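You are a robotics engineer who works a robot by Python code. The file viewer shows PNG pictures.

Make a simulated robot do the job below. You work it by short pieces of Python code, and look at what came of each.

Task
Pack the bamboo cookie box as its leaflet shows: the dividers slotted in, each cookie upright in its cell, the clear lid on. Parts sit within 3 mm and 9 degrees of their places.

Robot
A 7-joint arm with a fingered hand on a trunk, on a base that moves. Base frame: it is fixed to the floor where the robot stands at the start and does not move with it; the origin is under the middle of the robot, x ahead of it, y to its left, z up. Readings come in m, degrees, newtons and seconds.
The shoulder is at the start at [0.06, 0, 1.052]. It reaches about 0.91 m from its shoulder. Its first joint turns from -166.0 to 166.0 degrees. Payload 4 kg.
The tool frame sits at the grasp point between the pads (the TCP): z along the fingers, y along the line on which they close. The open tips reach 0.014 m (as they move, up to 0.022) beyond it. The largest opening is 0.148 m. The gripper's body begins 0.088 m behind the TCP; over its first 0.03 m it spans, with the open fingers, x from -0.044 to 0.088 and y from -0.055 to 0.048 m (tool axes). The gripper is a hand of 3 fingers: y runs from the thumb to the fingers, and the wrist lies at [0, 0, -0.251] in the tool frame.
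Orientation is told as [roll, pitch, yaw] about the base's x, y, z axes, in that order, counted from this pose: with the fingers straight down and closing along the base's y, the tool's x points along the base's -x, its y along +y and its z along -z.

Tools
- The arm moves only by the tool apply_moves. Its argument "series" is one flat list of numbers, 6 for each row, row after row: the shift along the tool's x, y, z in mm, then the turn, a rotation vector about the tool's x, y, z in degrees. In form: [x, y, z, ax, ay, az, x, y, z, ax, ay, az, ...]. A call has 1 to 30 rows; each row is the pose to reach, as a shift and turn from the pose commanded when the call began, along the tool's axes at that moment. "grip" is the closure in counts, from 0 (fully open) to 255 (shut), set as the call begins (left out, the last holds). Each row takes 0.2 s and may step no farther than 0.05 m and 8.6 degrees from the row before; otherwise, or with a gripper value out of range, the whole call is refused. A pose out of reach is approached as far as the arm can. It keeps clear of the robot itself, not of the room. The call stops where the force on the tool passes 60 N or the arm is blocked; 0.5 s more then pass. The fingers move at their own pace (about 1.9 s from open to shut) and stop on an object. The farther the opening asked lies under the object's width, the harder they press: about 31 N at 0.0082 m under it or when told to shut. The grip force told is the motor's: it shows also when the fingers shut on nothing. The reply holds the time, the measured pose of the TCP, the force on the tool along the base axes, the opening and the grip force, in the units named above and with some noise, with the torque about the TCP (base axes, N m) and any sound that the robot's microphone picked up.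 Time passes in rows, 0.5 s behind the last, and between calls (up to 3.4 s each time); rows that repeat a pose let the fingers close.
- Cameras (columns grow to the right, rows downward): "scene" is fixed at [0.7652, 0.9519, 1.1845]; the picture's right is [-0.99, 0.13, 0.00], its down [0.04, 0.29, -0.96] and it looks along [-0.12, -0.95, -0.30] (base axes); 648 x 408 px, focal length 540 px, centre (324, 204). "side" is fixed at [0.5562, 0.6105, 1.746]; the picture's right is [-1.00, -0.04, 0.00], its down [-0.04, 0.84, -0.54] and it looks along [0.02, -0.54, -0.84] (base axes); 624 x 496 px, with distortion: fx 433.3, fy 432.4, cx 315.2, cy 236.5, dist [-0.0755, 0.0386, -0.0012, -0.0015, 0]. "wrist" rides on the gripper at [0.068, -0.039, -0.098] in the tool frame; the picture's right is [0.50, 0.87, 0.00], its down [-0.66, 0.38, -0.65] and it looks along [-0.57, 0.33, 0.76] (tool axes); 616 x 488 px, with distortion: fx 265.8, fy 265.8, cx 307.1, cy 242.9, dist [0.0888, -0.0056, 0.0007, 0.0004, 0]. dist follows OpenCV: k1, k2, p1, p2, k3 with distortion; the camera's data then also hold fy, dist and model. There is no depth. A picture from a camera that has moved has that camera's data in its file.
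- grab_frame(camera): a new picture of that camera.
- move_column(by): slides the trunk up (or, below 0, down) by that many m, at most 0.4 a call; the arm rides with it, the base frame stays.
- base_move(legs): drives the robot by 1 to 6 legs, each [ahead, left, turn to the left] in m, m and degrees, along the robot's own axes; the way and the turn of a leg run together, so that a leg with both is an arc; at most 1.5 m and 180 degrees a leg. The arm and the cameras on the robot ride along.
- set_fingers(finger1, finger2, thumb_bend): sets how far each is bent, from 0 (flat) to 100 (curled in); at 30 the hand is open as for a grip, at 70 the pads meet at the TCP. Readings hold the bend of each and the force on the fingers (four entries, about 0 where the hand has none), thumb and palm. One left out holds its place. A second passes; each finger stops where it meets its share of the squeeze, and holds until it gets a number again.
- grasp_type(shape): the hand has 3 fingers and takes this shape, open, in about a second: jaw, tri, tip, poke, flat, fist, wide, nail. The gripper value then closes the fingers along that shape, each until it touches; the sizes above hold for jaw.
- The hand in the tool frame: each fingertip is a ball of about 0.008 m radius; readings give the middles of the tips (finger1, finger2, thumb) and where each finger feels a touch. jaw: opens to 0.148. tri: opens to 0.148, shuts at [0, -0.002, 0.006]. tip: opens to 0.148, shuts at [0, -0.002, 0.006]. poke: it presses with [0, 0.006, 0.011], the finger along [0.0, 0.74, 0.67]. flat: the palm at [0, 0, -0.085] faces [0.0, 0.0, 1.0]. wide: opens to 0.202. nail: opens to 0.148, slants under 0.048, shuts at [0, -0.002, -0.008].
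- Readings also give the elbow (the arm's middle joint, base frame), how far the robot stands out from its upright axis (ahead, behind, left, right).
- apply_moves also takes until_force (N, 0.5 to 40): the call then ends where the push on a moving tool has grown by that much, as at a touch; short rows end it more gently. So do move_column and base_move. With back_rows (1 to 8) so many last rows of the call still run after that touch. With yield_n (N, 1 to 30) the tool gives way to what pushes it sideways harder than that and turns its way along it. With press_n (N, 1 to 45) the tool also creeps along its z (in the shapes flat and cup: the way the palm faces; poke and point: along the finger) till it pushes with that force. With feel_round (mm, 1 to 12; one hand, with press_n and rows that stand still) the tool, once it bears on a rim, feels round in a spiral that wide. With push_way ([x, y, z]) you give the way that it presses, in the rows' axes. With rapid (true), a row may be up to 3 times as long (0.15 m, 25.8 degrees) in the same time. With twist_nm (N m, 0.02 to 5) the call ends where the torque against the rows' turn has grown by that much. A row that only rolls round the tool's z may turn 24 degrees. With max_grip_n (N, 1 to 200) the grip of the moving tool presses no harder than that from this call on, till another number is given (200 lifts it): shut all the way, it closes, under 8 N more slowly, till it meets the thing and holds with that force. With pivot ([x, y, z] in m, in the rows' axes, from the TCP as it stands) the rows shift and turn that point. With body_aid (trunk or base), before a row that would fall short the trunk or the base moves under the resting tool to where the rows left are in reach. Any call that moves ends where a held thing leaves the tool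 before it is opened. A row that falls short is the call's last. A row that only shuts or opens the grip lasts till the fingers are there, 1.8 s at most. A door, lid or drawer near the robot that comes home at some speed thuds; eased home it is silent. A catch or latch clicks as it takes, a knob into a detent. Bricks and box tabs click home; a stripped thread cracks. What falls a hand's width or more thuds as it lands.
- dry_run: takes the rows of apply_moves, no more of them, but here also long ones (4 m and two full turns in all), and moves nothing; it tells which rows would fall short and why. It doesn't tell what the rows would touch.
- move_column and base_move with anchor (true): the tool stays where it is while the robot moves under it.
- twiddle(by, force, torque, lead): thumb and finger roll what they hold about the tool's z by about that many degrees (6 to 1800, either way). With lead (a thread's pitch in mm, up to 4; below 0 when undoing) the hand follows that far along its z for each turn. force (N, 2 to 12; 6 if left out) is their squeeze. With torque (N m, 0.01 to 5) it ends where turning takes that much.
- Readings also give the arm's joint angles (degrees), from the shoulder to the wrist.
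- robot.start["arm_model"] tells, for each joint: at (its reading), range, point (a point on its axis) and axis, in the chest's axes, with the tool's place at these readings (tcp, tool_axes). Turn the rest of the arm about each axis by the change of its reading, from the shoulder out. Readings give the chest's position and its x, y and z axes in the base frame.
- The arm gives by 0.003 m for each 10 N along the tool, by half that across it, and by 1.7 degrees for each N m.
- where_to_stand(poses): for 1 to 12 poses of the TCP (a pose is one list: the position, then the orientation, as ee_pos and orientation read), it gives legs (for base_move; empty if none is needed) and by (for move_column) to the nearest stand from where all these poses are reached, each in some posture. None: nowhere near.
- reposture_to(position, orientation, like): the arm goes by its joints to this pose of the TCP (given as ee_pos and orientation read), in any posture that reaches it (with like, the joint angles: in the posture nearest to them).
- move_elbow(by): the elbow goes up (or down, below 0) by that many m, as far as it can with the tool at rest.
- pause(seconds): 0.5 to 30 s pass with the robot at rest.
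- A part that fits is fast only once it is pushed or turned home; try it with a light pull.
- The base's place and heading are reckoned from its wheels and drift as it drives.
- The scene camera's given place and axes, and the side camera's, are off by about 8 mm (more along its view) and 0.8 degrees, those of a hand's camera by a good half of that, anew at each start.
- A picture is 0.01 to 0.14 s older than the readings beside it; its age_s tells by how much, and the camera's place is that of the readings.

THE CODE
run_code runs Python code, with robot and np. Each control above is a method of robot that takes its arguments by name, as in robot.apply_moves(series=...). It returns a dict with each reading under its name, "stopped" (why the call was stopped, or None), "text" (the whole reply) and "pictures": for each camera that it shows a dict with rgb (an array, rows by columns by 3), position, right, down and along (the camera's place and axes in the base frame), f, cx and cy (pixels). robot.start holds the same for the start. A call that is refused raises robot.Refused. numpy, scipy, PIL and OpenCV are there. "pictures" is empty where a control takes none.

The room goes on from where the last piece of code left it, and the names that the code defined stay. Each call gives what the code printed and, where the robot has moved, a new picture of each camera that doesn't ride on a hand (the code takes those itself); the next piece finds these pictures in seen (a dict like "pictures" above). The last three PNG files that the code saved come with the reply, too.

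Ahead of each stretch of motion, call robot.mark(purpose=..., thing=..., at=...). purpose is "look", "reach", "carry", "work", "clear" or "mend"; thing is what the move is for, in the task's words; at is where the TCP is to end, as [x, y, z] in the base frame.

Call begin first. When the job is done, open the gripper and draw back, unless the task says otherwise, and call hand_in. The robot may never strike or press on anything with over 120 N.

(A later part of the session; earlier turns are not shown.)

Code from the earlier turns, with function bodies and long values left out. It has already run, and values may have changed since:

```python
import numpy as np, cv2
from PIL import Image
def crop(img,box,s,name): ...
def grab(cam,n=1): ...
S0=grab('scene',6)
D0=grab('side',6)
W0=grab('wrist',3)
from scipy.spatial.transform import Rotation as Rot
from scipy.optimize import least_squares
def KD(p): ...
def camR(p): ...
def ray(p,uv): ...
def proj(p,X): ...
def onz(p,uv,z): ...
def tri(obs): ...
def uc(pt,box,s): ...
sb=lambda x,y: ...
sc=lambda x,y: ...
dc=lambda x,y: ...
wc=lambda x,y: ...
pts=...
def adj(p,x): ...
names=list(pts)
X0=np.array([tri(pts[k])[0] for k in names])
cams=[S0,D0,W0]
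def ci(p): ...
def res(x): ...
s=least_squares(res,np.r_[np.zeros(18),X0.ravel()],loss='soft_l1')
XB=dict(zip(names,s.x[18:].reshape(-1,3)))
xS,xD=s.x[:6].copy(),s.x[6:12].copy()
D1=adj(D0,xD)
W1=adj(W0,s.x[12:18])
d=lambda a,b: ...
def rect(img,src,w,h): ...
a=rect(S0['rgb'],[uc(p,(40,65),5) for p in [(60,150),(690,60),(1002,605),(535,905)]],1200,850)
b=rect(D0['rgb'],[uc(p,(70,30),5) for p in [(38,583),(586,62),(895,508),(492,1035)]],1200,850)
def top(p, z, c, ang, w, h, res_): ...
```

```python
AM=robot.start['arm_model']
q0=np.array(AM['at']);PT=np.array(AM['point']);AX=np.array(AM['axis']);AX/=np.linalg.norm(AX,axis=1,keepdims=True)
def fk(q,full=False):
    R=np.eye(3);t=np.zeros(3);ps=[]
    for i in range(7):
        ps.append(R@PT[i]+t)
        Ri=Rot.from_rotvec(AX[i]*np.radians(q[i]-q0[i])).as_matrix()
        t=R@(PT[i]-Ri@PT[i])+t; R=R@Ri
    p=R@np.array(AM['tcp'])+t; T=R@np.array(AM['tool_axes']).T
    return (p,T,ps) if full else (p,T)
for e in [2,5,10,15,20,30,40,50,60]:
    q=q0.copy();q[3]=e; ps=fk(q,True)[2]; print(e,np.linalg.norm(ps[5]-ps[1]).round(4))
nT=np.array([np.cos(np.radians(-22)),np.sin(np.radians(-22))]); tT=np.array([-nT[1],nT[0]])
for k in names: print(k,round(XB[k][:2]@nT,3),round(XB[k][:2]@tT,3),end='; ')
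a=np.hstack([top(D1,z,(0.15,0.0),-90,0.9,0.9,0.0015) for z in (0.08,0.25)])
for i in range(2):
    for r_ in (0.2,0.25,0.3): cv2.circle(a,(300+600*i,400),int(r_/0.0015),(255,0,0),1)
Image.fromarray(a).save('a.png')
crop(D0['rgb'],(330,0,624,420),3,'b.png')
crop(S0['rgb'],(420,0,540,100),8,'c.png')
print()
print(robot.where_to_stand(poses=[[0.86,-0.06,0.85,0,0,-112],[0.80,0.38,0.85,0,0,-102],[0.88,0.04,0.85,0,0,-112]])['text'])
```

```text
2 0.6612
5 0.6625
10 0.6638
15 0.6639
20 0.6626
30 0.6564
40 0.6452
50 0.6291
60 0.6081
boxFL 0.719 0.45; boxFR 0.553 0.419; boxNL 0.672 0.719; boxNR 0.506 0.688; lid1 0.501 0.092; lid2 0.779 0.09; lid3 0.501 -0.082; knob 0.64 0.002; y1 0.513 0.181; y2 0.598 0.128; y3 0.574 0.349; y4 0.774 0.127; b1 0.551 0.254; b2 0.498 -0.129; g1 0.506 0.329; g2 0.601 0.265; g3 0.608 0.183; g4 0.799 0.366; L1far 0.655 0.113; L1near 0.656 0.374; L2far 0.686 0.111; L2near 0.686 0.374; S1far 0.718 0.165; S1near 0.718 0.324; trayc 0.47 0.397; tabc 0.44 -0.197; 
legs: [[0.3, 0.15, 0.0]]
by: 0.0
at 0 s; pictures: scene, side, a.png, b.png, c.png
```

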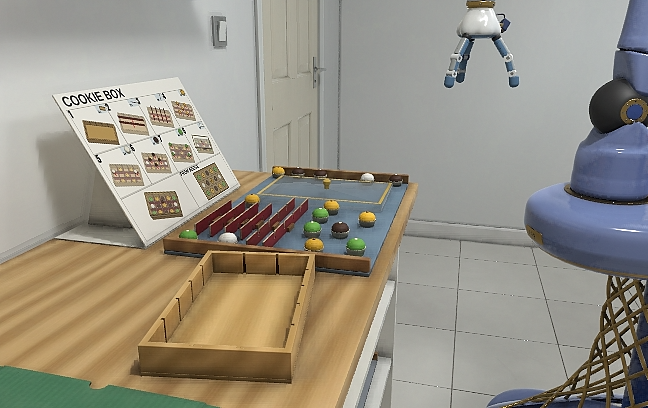

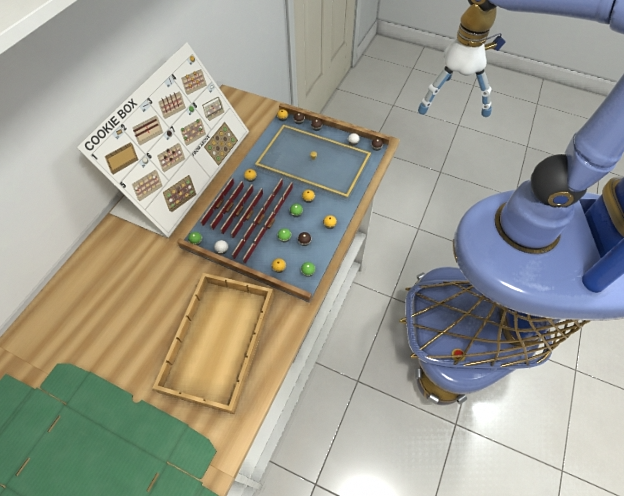

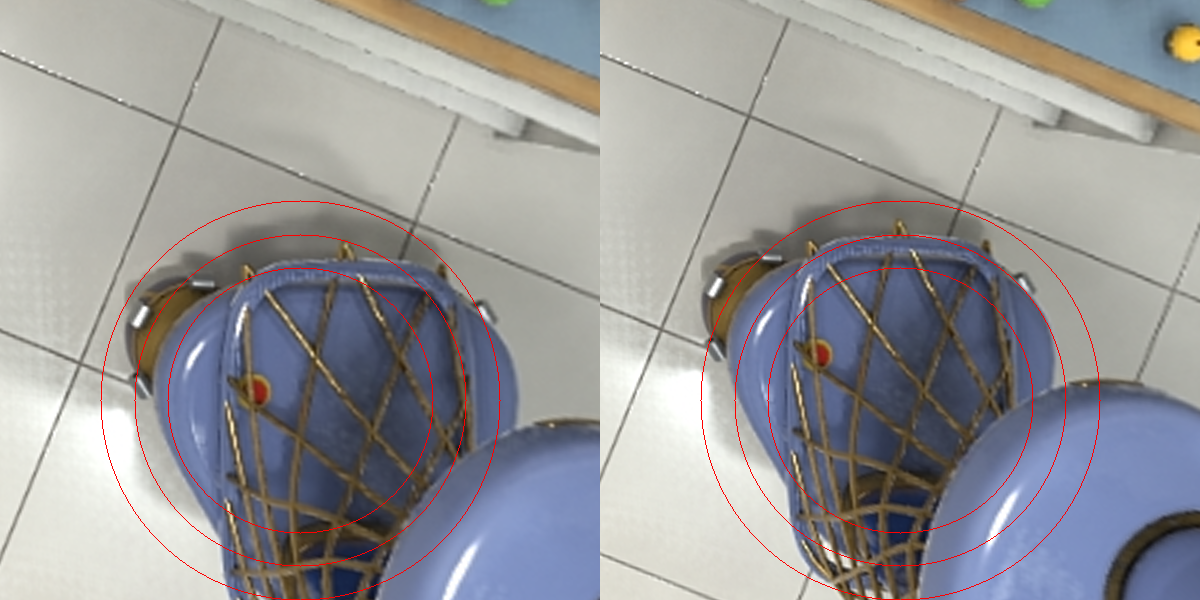

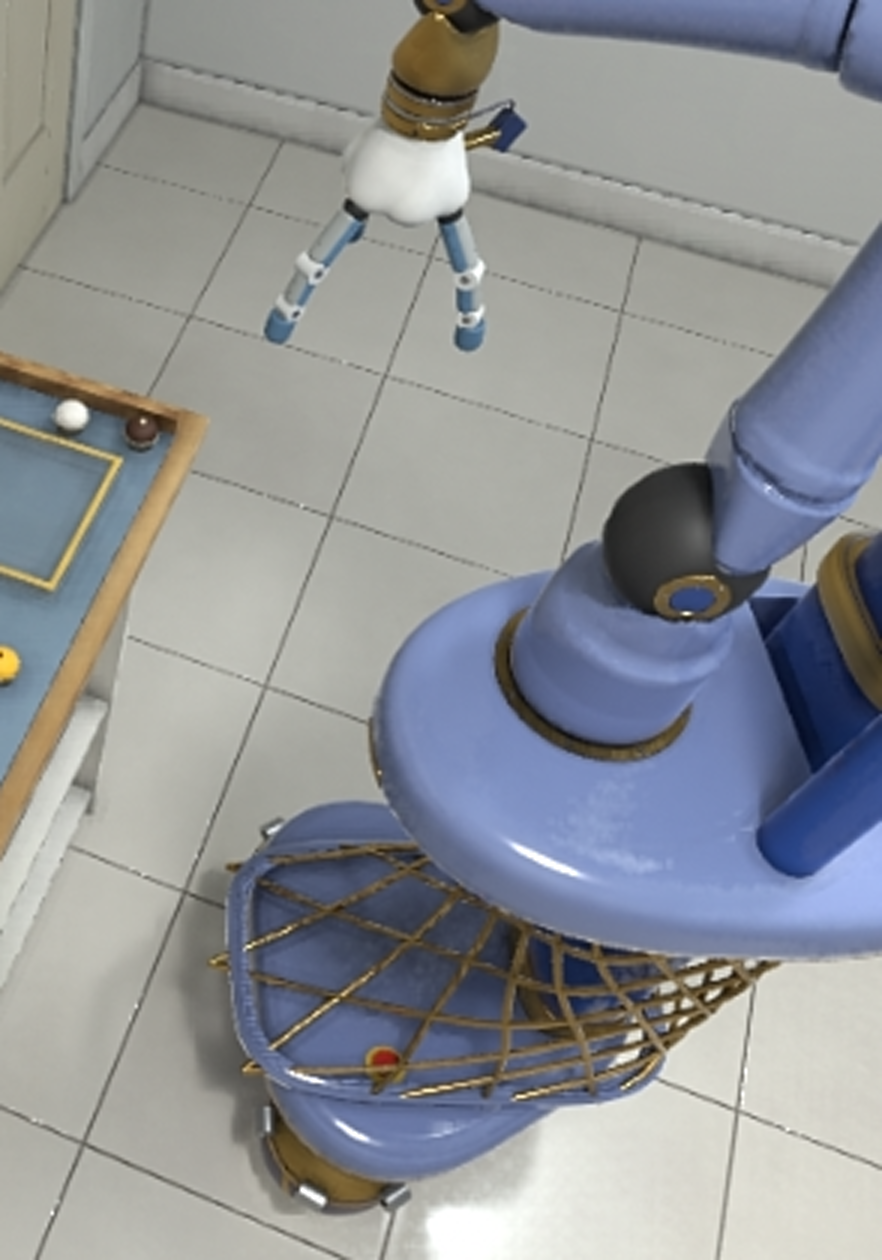

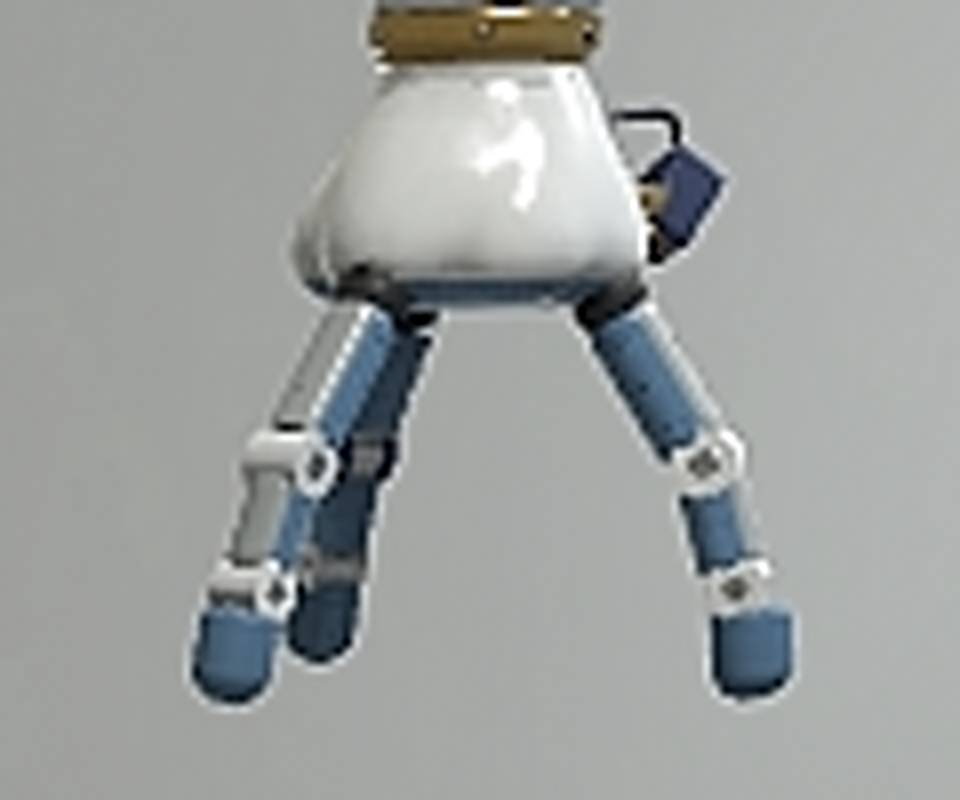

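```python
X,e=tri([(D1,dc(882,725)),(W1,wc(508,80))]); print(X,e,X[:2]@nT)
X,e=tri([(D1,dc(897,575)),(W1,wc(447,160))]); print(X,e,X[:2]@nT)
X,e=tri([(D1,dc(888,692)),(W1,wc(493,120))]); print(X,e,X[:2]@nT)
R0=np.diag([-1.,1,-1])
def Rrpy(o): return Rot.from_euler('xyz',o,degrees=True).as_matrix()@R0
def rpy(R): return Rot.from_matrix(R@R0).as_euler('xyz',degrees=True)
LAST=robot.start; LOG=[]
def keep(r):
    global LAST
    LAST=r; LOG.append({k:v for k,v in r.items() if k!='pictures'}); return r
def brief(r=None):
    r=r or LAST
    print('t',r['time'],'pos',r['ee_pos'],'ori',r['orientation'],'F',r['force'],'M',r['moment'],'w',r['gripper_width'],'gf',r['finger_force'],'stop',r['stopped'])
def arc(x,y,th):
    t=np.radians(th)
    if abs(t)<1e-6: return [x,y,0]
    V=np.array([[np.sin(t),-(1-np.cos(t))],[1-np.cos(t),np.sin(t)]])/t
    v=np.linalg.solve(V,[x,y]); return [float(v[0]),float(v[1]),th]
tg=0.15*nT+0.30*tT
print(tg,arc(*tg,-22))
print(W0['r'].keys())
```

```text
[ 0.38458903 -0.36094501 -0.04641262] [[-0.5, -0.3], [0.6, -0.5]] 0.4917971253054202
[ 0.42450602 -0.34870133  0.3290599 ] [[-6.0, -5.4], [10.4, -5.8]] 0.5242209444207054
[ 0.40666509 -0.34005168  0.09309566] [[-4.1, -3.0], [5.7, -4.0]] 0.5044389114542002
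[0.25145956 0.22196417] [0.20574838542268797, 0.2675071075558438, -22]
dict_keys(['stopped', 'text', 'taken', 'pictures'])
at 0 s; pictures: none, as the robot has not moved
```

```python
db=lambda x,y:uc((x,y),(330,0),3)
for a,b in [((226,868),(675,88)),((208,965),(738,168)),((243,1072),(817,197))]:
    print(tri([(D1,db(*a)),(W1,wc(*b))]))
```

```text
(array([ 0.23672264, -0.13191974,  0.2387784 ]), [[0.3, 0.1], [-0.3, 0.3]])
(array([0.26753805, 0.00362015, 0.24224511]), [[0.6, 0.2], [-0.7, 0.6]])
(array([0.23640859, 0.13648831, 0.24335871]), [[0.0, 0.0], [-0.0, 0.0]])
at 0 s; pictures: none, as the robot has not moved
```

```python
tg=0.178*nT+0.185*tT
L1c=(XB['L1far']+XB['L1near'])/2
robot.mark(purpose='reach',thing='long divider',at=[float(L1c[0]),float(L1c[1]),0.845])
r=keep(robot.base_move(legs=[arc(tg[0]+0.003,tg[1],-22)]))
print(r['text'],tg)
```

```text
time: 2.2
ee_pos: [0.4095, -0.1901, 1.0904]
orientation: [0.0, 0.0, -21.9]
force: [0.3, 1.7, 0.7]
moment: [0.04, 0.02, 0.02]
gripper_width: 0.1481
finger_force: 0.1
shape: jaw
bend: [30.0, 30.0, 30.0]
finger forces: [0.0, 0.1, 0.0, 0.0, 0.0, 0.0]
fingertips: [[0.0715, 0.0405, 0.0056], [-0.071, 0.0413, 0.0056], [0.0001, -0.0827, 0.0062]]
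joint angles: [12.1, -12.0, -27.8, 115.4, -5.8, 75.3, -127.9]
elbow: [0.2513, 0.0909, 1.3854]
trunk travel left (down, up): [-0.487, 0.103]
robot x, y, heading: [0.2372, 0.1064, -21.9]
stands out: [0.353, 0.307, 0.32, 0.324]
chest position: [0.2378, 0.1053, 1.0519]
chest axes: [[0.9273, -0.3744, -0.0001], [0.3744, 0.9273, -0.0002], [0.0002, 0.0002, 1.0]] [0.23434095 0.10484904]
at 2 s; pictures: scene, side
```

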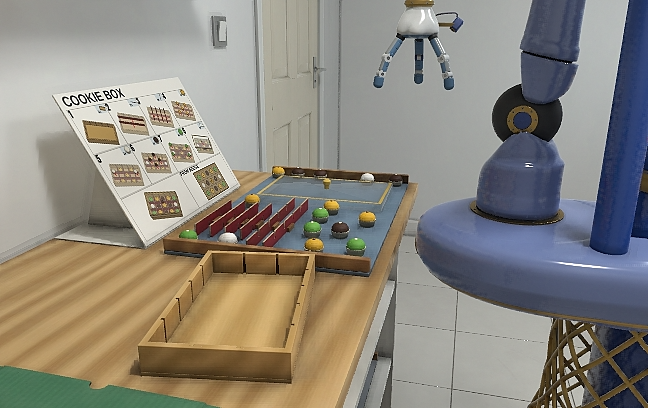

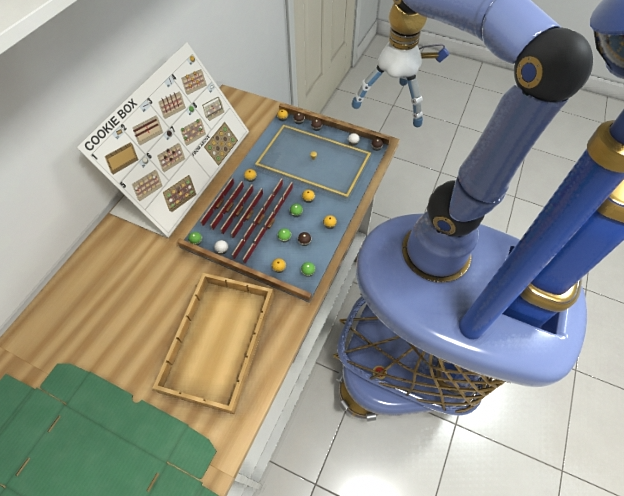

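```python
from scipy.spatial.transform import Slerp
from scipy.interpolate import PchipInterpolator
def meas(r=None):
    r=r or LAST
    return np.array(r['ee_pos'],float),Rrpy(r['orientation'])
CMD=meas()
def Ryaw(y): return Rrpy([0,0,y])
def rows_for(poses):
    p0,Rc=CMD; s=[]
    for p,R in poses:
        s+=list(Rc.T@(np.array(p)-p0)*1000)+list(np.degrees(Rot.from_matrix(Rc.T@R).as_rotvec()))
    return [float(v) for v in s]
def path(wps,R1=None,step=0.035,astep=7.5,rot_span=(0,1),blend=0.03,nmin=2,ease=True):
    # polyline from CMD through wps, corners rounded, eased in and out
    p0,Rc=CMD; R1=Rc if R1 is None else R1
    P_=[p0]+[np.array(w,float) for w in wps]
    dense=[P_[0]]
    for i in range(1,len(P_)-1):
        a,b,c=P_[i-1],P_[i],P_[i+1]
        la,lc=np.linalg.norm(b-a),np.linalg.norm(c-b)
        if la<1e-6 or lc<1e-6: continue
        A=b+(a-b)/la*min(blend,la/2); C=b+(c-b)/lc*min(blend,lc/2)
        for t in np.linspace(0,1,12): dense.append((1-t)**2*A+2*t*(1-t)*b+t*t*C)
    dense.append(P_[-1]); dense=np.array(dense)
    L=np.r_[0,np.cumsum(np.linalg.norm(np.diff(dense,axis=0),axis=1)+1e-9)]
    rv=Rot.from_matrix(R1@Rc.T).as_rotvec()
    for n in range(nmin,31):
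        t=np.arange(n+1)/n
        u=(0.45*t+0.55*(t*t*(3-2*t))) if ease else t
        ps=np.array([np.interp(u*L[-1],L,dense[:,k]) for k in range(3)]).T
        w=np.clip((u-rot_span[0])/(rot_span[1]-rot_span[0]),0,1)
        if np.max(np.linalg.norm(np.diff(ps,axis=0),axis=1))<=step and np.degrees(np.linalg.norm(rv))*np.max(np.diff(w))<=astep: break
    return [(ps[i],Rot.from_rotvec(rv*w[i]).as_matrix()@Rc) for i in range(1,n+1)]
def run(poses,quiet=False,**kw):
    global CMD
    r=keep(robot.apply_moves(series=rows_for(poses),**kw))
    if r['stopped'] or 'press_n' in kw or 'yield_n' in kw: CMD=meas(r)
    else: CMD=(np.array(poses[-1][0],float),poses[-1][1])
    if not quiet: brief(r)
    extra=[l for l in r['text'].split('\n') if l.split(':')[0] not in robot.start.keys()]
    if extra: print('  |',extra)
    return r
WP=[]
def wpic(n=2,tag=''):
    p=grab('wrist',n); p['tool']=meas(); p['tips']=np.array(LAST['fingertips']); p['tag']=tag; WP.append(p); return p
def show(img,name,s=2): Image.fromarray(cv2.resize(img,None,fx=s,fy=s,interpolation=cv2.INTER_CUBIC)).save(name)
def NT(d,s,z): return np.r_[d*nT+s*tT,z]
for nm,pp in [('y5',NT(0.803,-0.128,0.84)),('y5up',NT(0.803,-0.128,0.88)),('far',NT(0.645,0.681,0.85)),('farup',NT(0.645,0.681,0.89))]:
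    print(nm,robot.dry_run(series=rows_for([(pp,Ryaw(-112))]))['text'])
wpic(3,'stand')
show(WP[-1]['rgb'],'a.png')
r=run(path([[L1c[0]-0.01,L1c[1]-0.02,0.95]],Ryaw(-112),step=0.045,astep=8.3),grip=212)
print(r['text'])
wpic(3,'overL1'); show(WP[-1]['rgb'],'b.png')
```

```text
y5 every row is in reach
fingertips at the last pose, as now bent (base frame): [[0.761, -0.37, 0.835], [0.707, -0.501, 0.835], [0.62, -0.389, 0.835]]
y5up every row is in reach
fingertips at the last pose, as now bent (base frame): [[0.761, -0.37, 0.875], [0.707, -0.501, 0.875], [0.62, -0.389, 0.875]]
far every row is in reach
fingertips at the last pose, as now bent (base frame): [[0.919, 0.439, 0.844], [0.865, 0.308, 0.844], [0.778, 0.42, 0.844]]
farup every row is in reach
fingertips at the last pose, as now bent (base frame): [[0.919, 0.439, 0.884], [0.865, 0.308, 0.884], [0.778, 0.42, 0.884]]
t 5.5 pos [0.6885, -0.0423, 0.95] ori [-0.1, -0.3, -112.0] F [0.0, 0.2, -0.7] M [0.01, 0.02, -0.02] w 0.025 gf 0.1 stop None
  | ["joints allow a turn about the tool's z of: [220.0, -230.0]"]
time: 5.5
ee_pos: [0.6885, -0.0423, 0.95]
orientation: [-0.1, -0.3, -112.0]
force: [0.0, 0.2, -0.7]
moment: [0.01, 0.02, -0.02]
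gripper_width: 0.025
finger_force: 0.1
shape: jaw
bend: [64.0, 63.0, 63.0]
finger forces: [0.0, 0.0, 0.0, 0.0, 0.1, 0.1]
fingertips: [[0.0172, 0.0107, 0.005], [-0.0181, 0.0099, 0.006], [0.0005, -0.0201, 0.0056]]
joint angles: [-7.4, 17.0, -3.2, 109.5, 1.1, 53.5, 3.7]
elbow: [0.4213, 0.0493, 1.3641]
joints allow a turn about the tool's z of: [220.0, -230.0]
trunk travel left (down, up): [-0.487, 0.103]
robot x, y, heading: [0.2367, 0.1063, -21.9]
stands out: [0.522, 0.307, 0.32, 0.324]
chest position: [0.2366, 0.1058, 1.0525]
chest axes: [[0.9274, -0.374, 0.0], [0.374, 0.9274, 0.0], [0.0, 0.0, 1.0]]
at 5 s; pictures: scene, side, a.png, b.png
```

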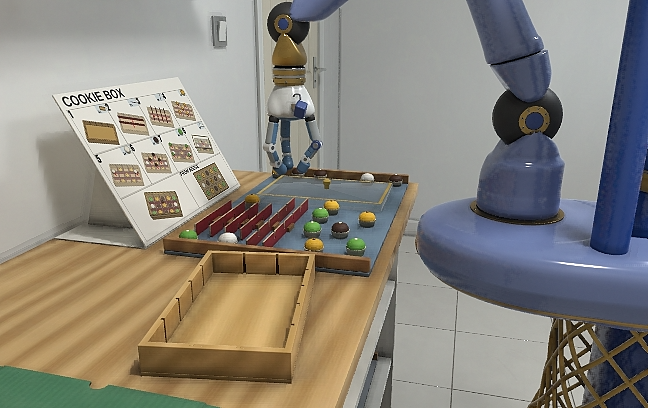

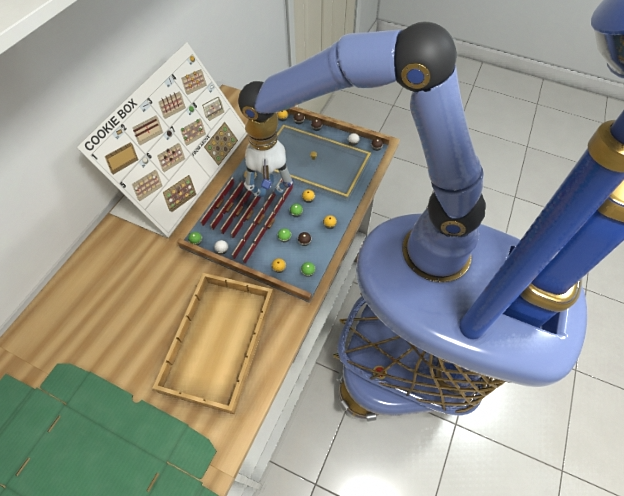

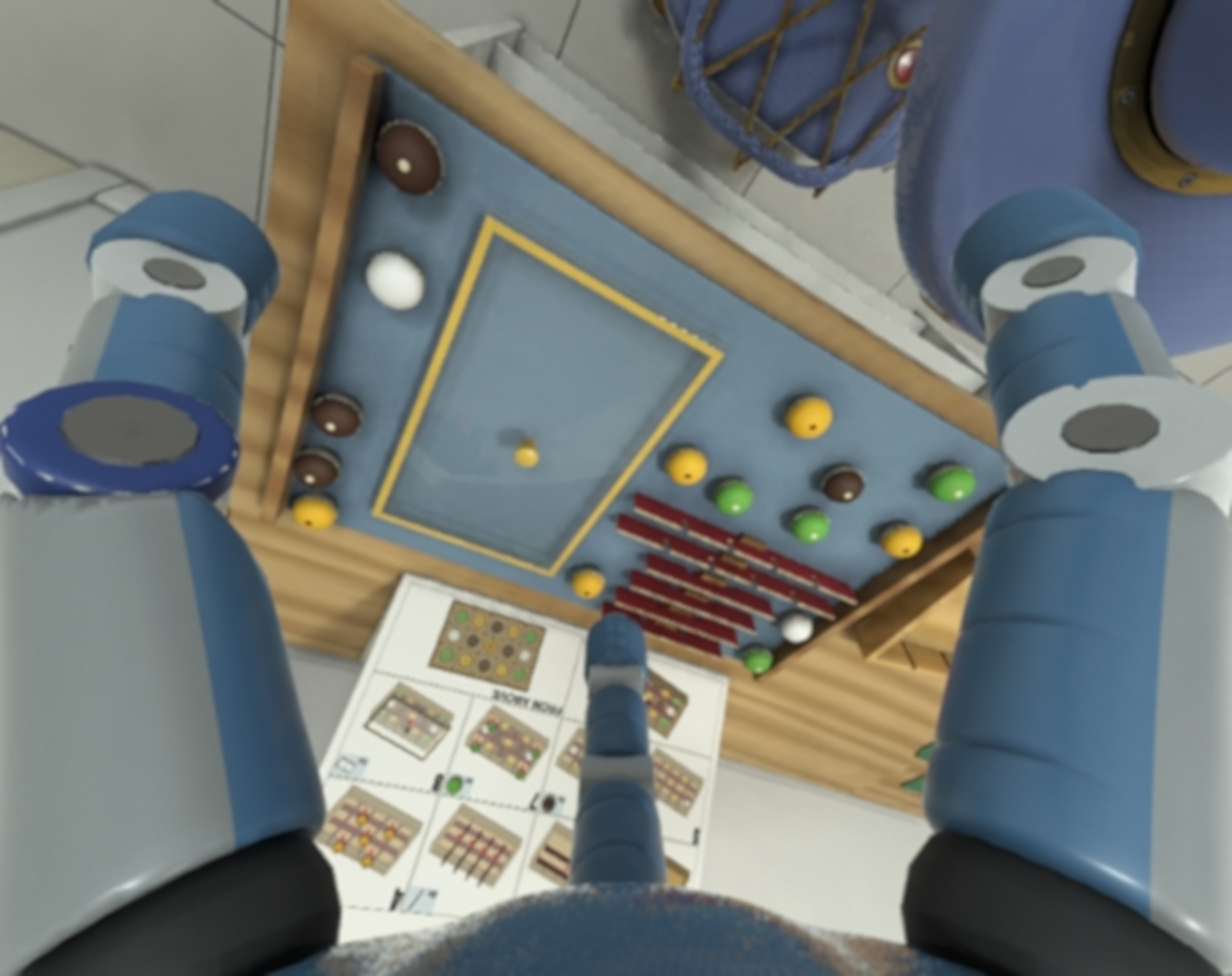

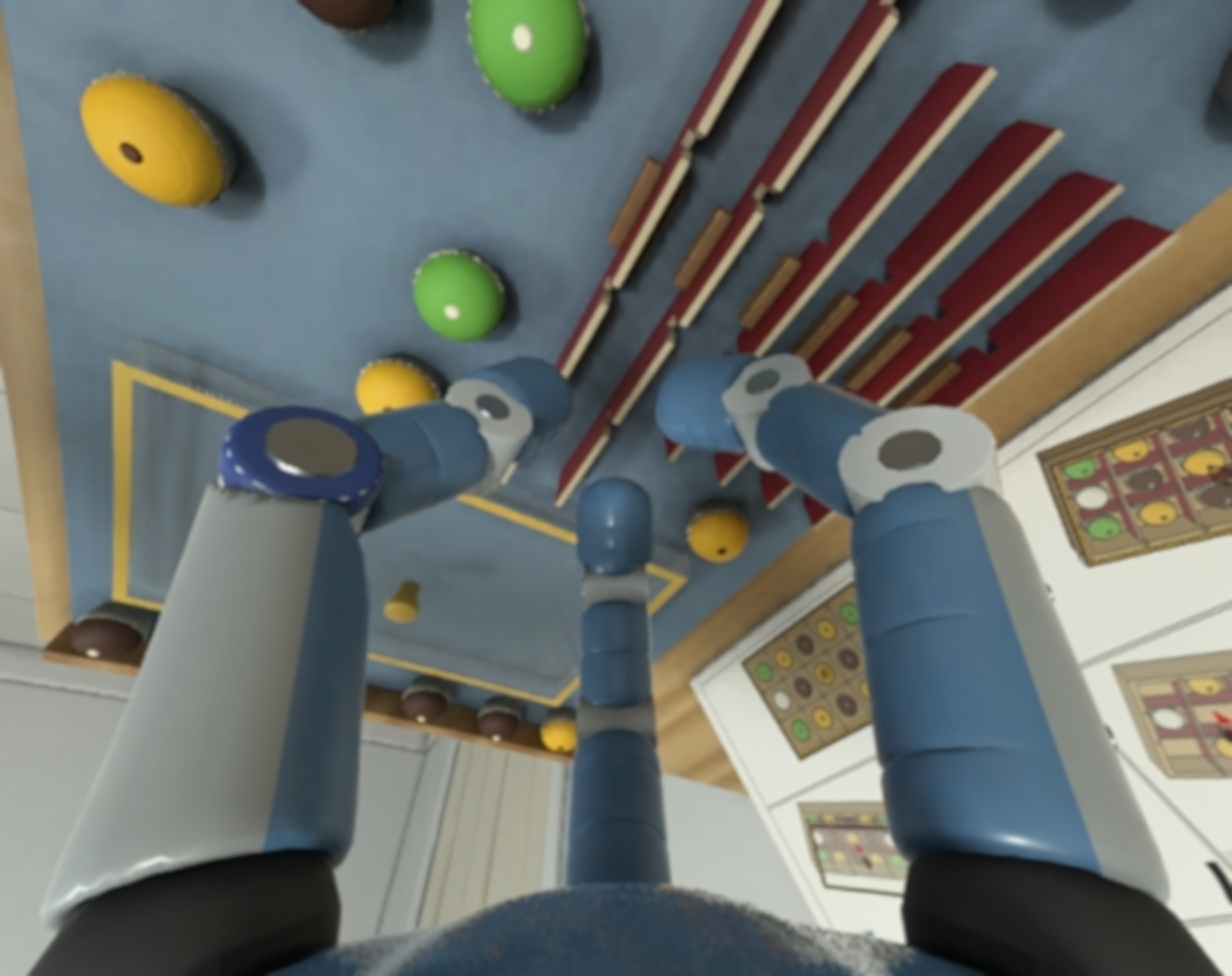

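```python
WA,WB=WP[0],WP[1]
S2=grab('scene',4);D2=grab('side',4)
crop(WB['rgb'],(220,0,600,300),4,'a.png')
crop(S2['rgb'],(240,80,350,200),9,'b.png')
crop(WA['rgb'],(130,50,500,350),4,'c.png')
print(WB['position'],WB['right'],WB['down'],WB['along'])
# nominal mount from given poses
for p in (WA,WB):
    t,R=p['tool']; print(R.T@(p['position']-t),np.round(R.T@camR(p),4).T)
print([ (k,type(v)) for k,v in LAST.items()][:8], LAST['ee_pos'])
```

```text
[0.6773 0.0381 1.0469] [0.99  0.141 0.001] [ 0.1059 -0.7487  0.6544] [ 0.0931 -0.6478 -0.7561]
[ 0.06884603 -0.03813036 -0.0972    ] [[ 0.4981  0.8671  0.001 ]
 [-0.6558  0.3775 -0.6538]
 [-0.5673  0.325   0.7567]]
[ 0.06984166 -0.04067253 -0.09719618] [[ 0.5016  0.8651 -0.0052]
 [-0.6579  0.3775 -0.6517]
 [-0.5618  0.3303  0.7585]]
[('stopped', <class 'NoneType'>), ('text', <class 'str'>), ('time', <class 'float'>), ('ee_pos', <class 'list'>), ('orientation', <class 'list'>), ('force', <class 'list'>), ('moment', <class 'list'>), ('gripper_width', <class 'float'>)] [0.6885, -0.0423, 0.95]
at 5 s; pictures: a.png, b.png, c.png
```

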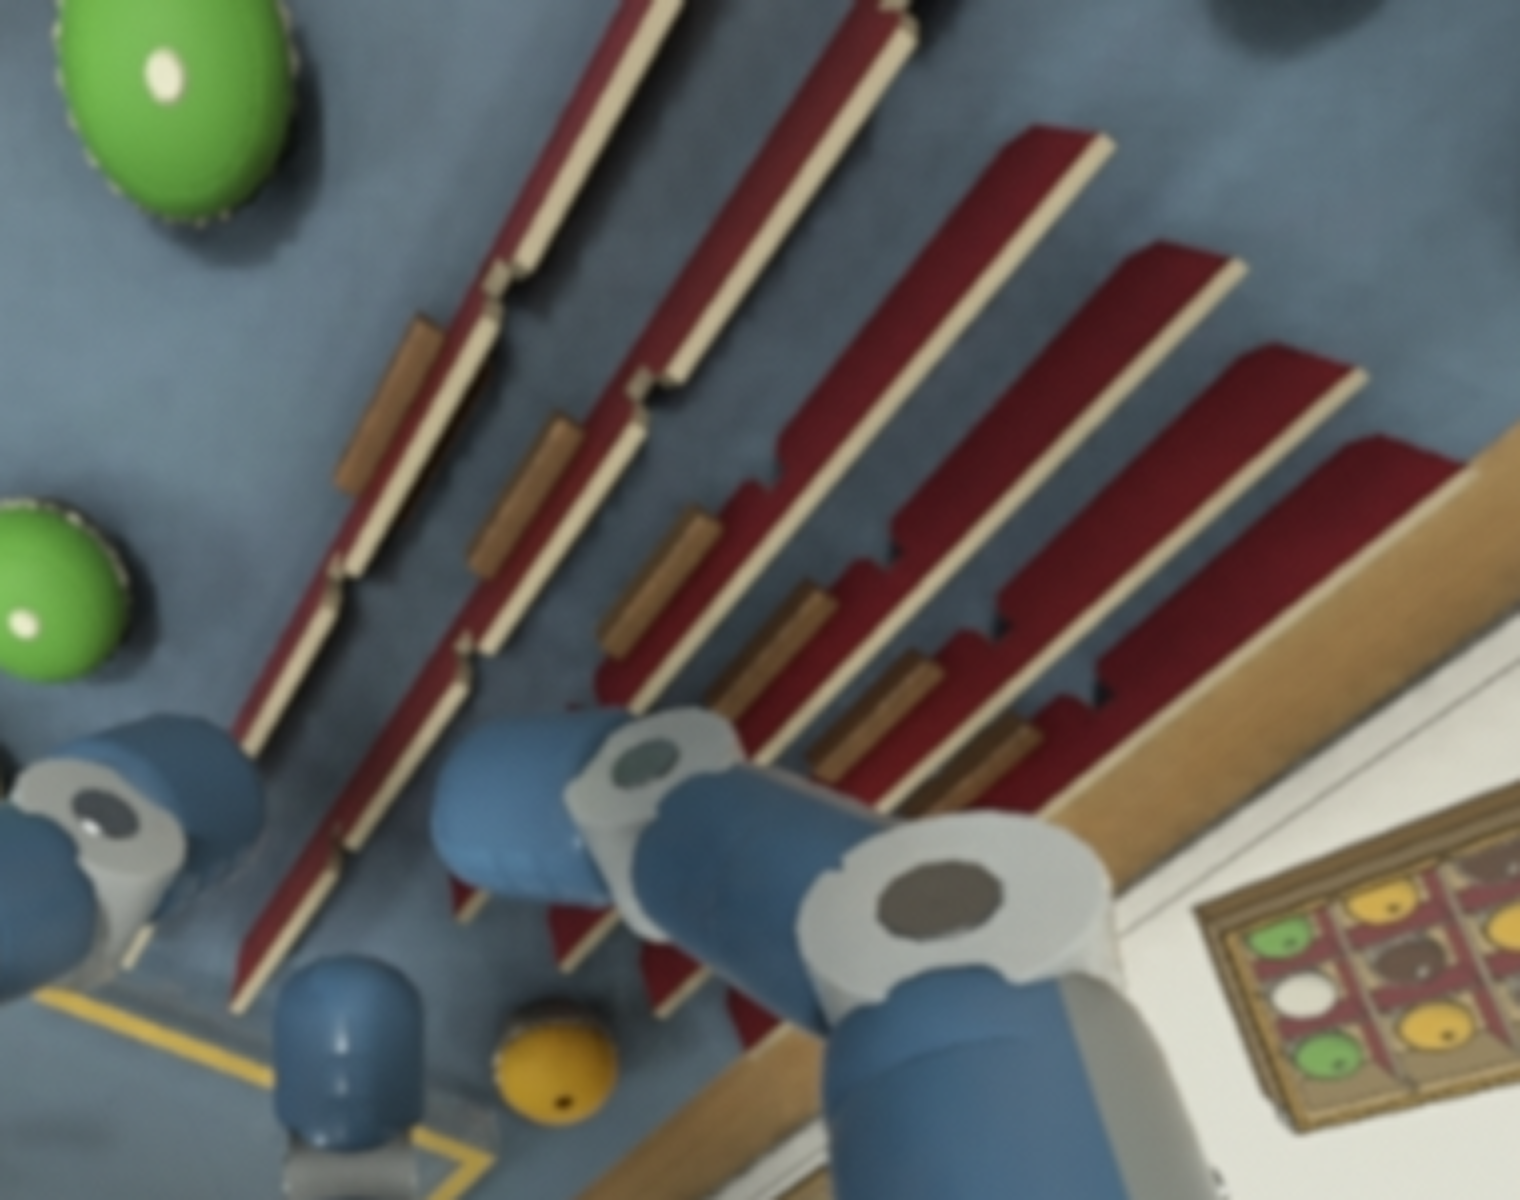

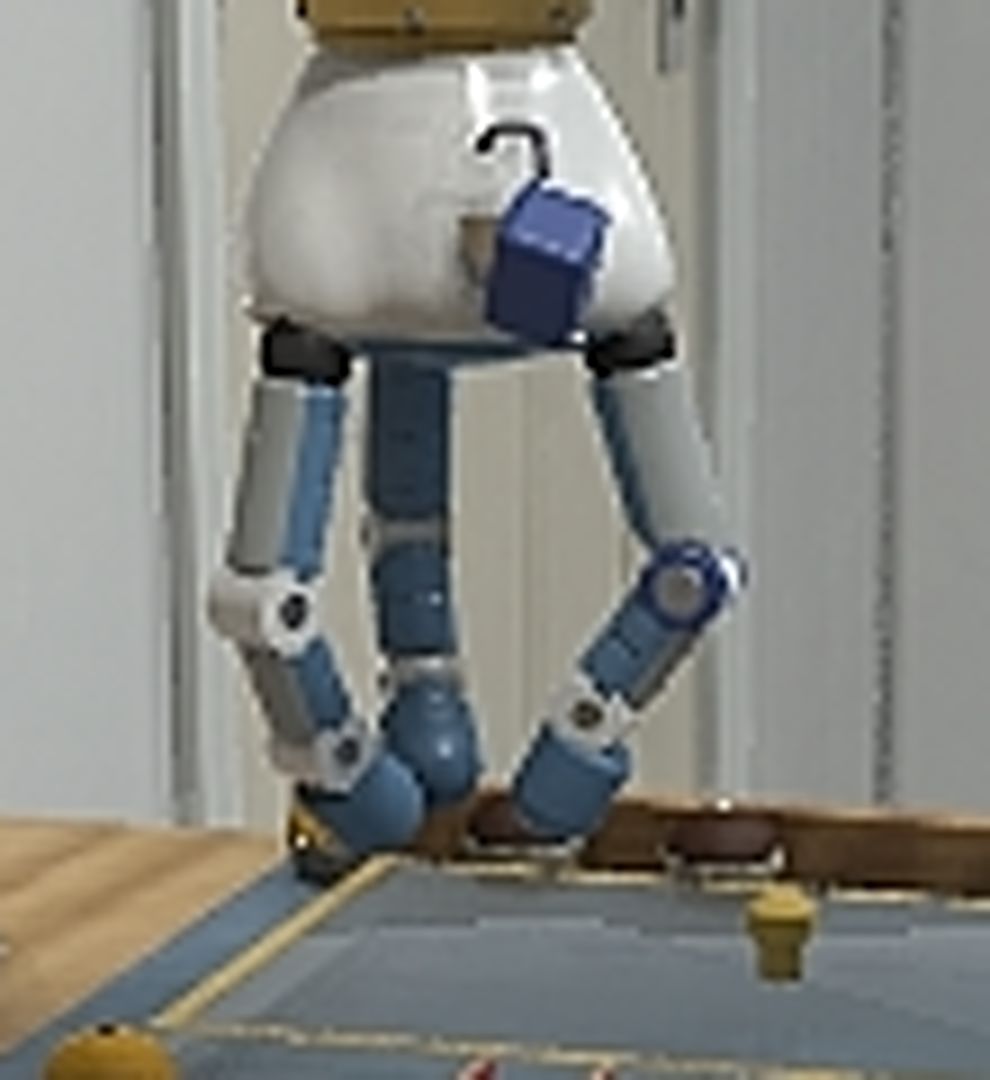

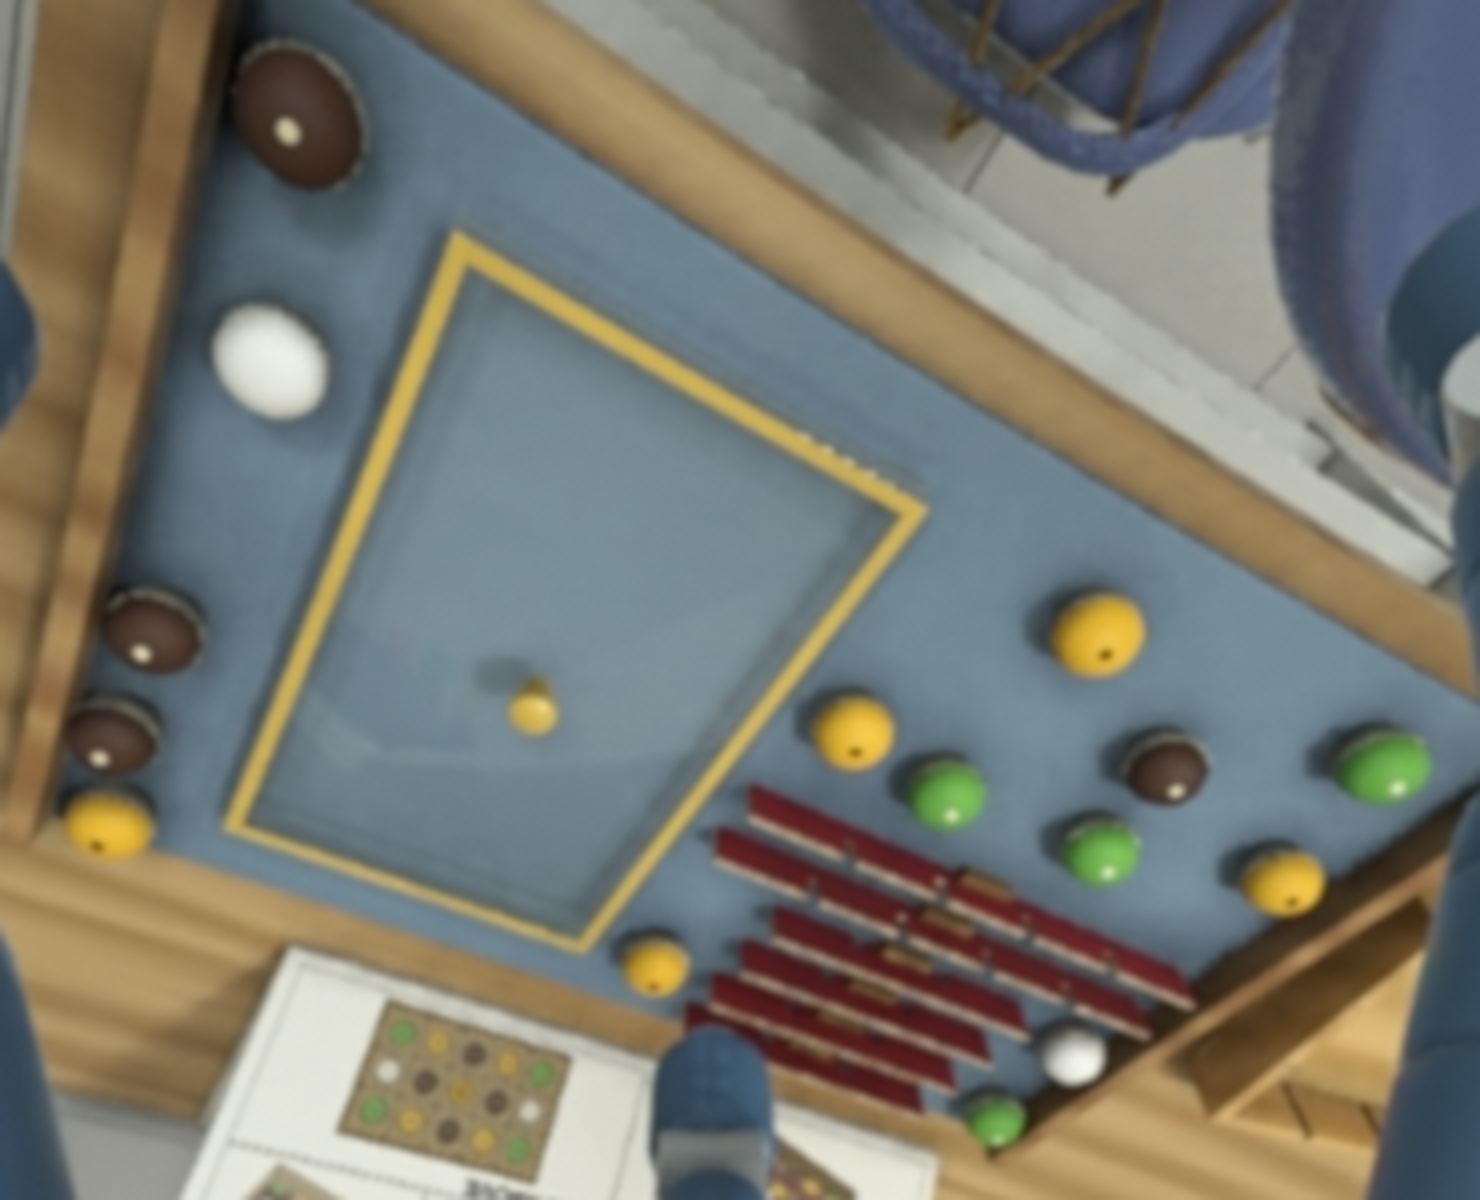

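```python
for i in range(8):
    p=robot.grab_frame(camera='wrist')['pictures']['wrist']; print(p['position'],p['right'],p['down'],p['along'],p['age_s'])
print(LAST['pictures'].keys())
p=LAST['pictures'].get('wrist')
if p: print(p['position'],p['right'],p['down'],p['along'])
p,T=fk(np.array(LAST['joint angles'])); C=np.array(LAST['chest axes']).T
print(C@p+LAST['chest position'],rpy(C@T))
print(robot.dry_run(series=[0,0,0,0,0,0])['text'])
```

```text
[0.6773 0.0381 1.0469] [0.99  0.141 0.001] [ 0.1059 -0.7487  0.6544] [ 0.0931 -0.6478 -0.7561] 0.037
[0.6773 0.0381 1.0469] [0.99  0.141 0.001] [ 0.1059 -0.7487  0.6544] [ 0.0931 -0.6478 -0.7561] 0.037
[0.6773 0.0381 1.0469] [0.99  0.141 0.001] [ 0.1059 -0.7487  0.6544] [ 0.0931 -0.6478 -0.7561] 0.037
[0.6773 0.0381 1.0469] [0.99  0.141 0.001] [ 0.1059 -0.7487  0.6544] [ 0.0931 -0.6478 -0.7561] 0.037
[0.6773 0.0381 1.0469] [0.99  0.141 0.001] [ 0.1059 -0.7487  0.6544] [ 0.0931 -0.6478 -0.7561] 0.037
[0.6773 0.0381 1.0469] [0.99  0.141 0.001] [ 0.1059 -0.7487  0.6544] [ 0.0931 -0.6478 -0.7561] 0.037
[0.6773 0.0381 1.0469] [0.99  0.141 0.001] [ 0.1059 -0.7487  0.6544] [ 0.0931 -0.6478 -0.7561] 0.037
[0.6773 0.0381 1.0469] [0.99  0.141 0.001] [ 0.1059 -0.7487  0.6544] [ 0.0931 -0.6478 -0.7561] 0.037
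dict_keys([])
[ 0.6886294  -0.04016239  0.95037488] [ 3.64177604e-02 -4.02685518e-02 -1.11975336e+02]
every row is in reach
fingertips at the last pose, as now bent (base frame): [[0.704, -0.029, 0.946], [0.691, -0.061, 0.945], [0.67, -0.033, 0.945]]
at 5 s; pictures: scene, side
```

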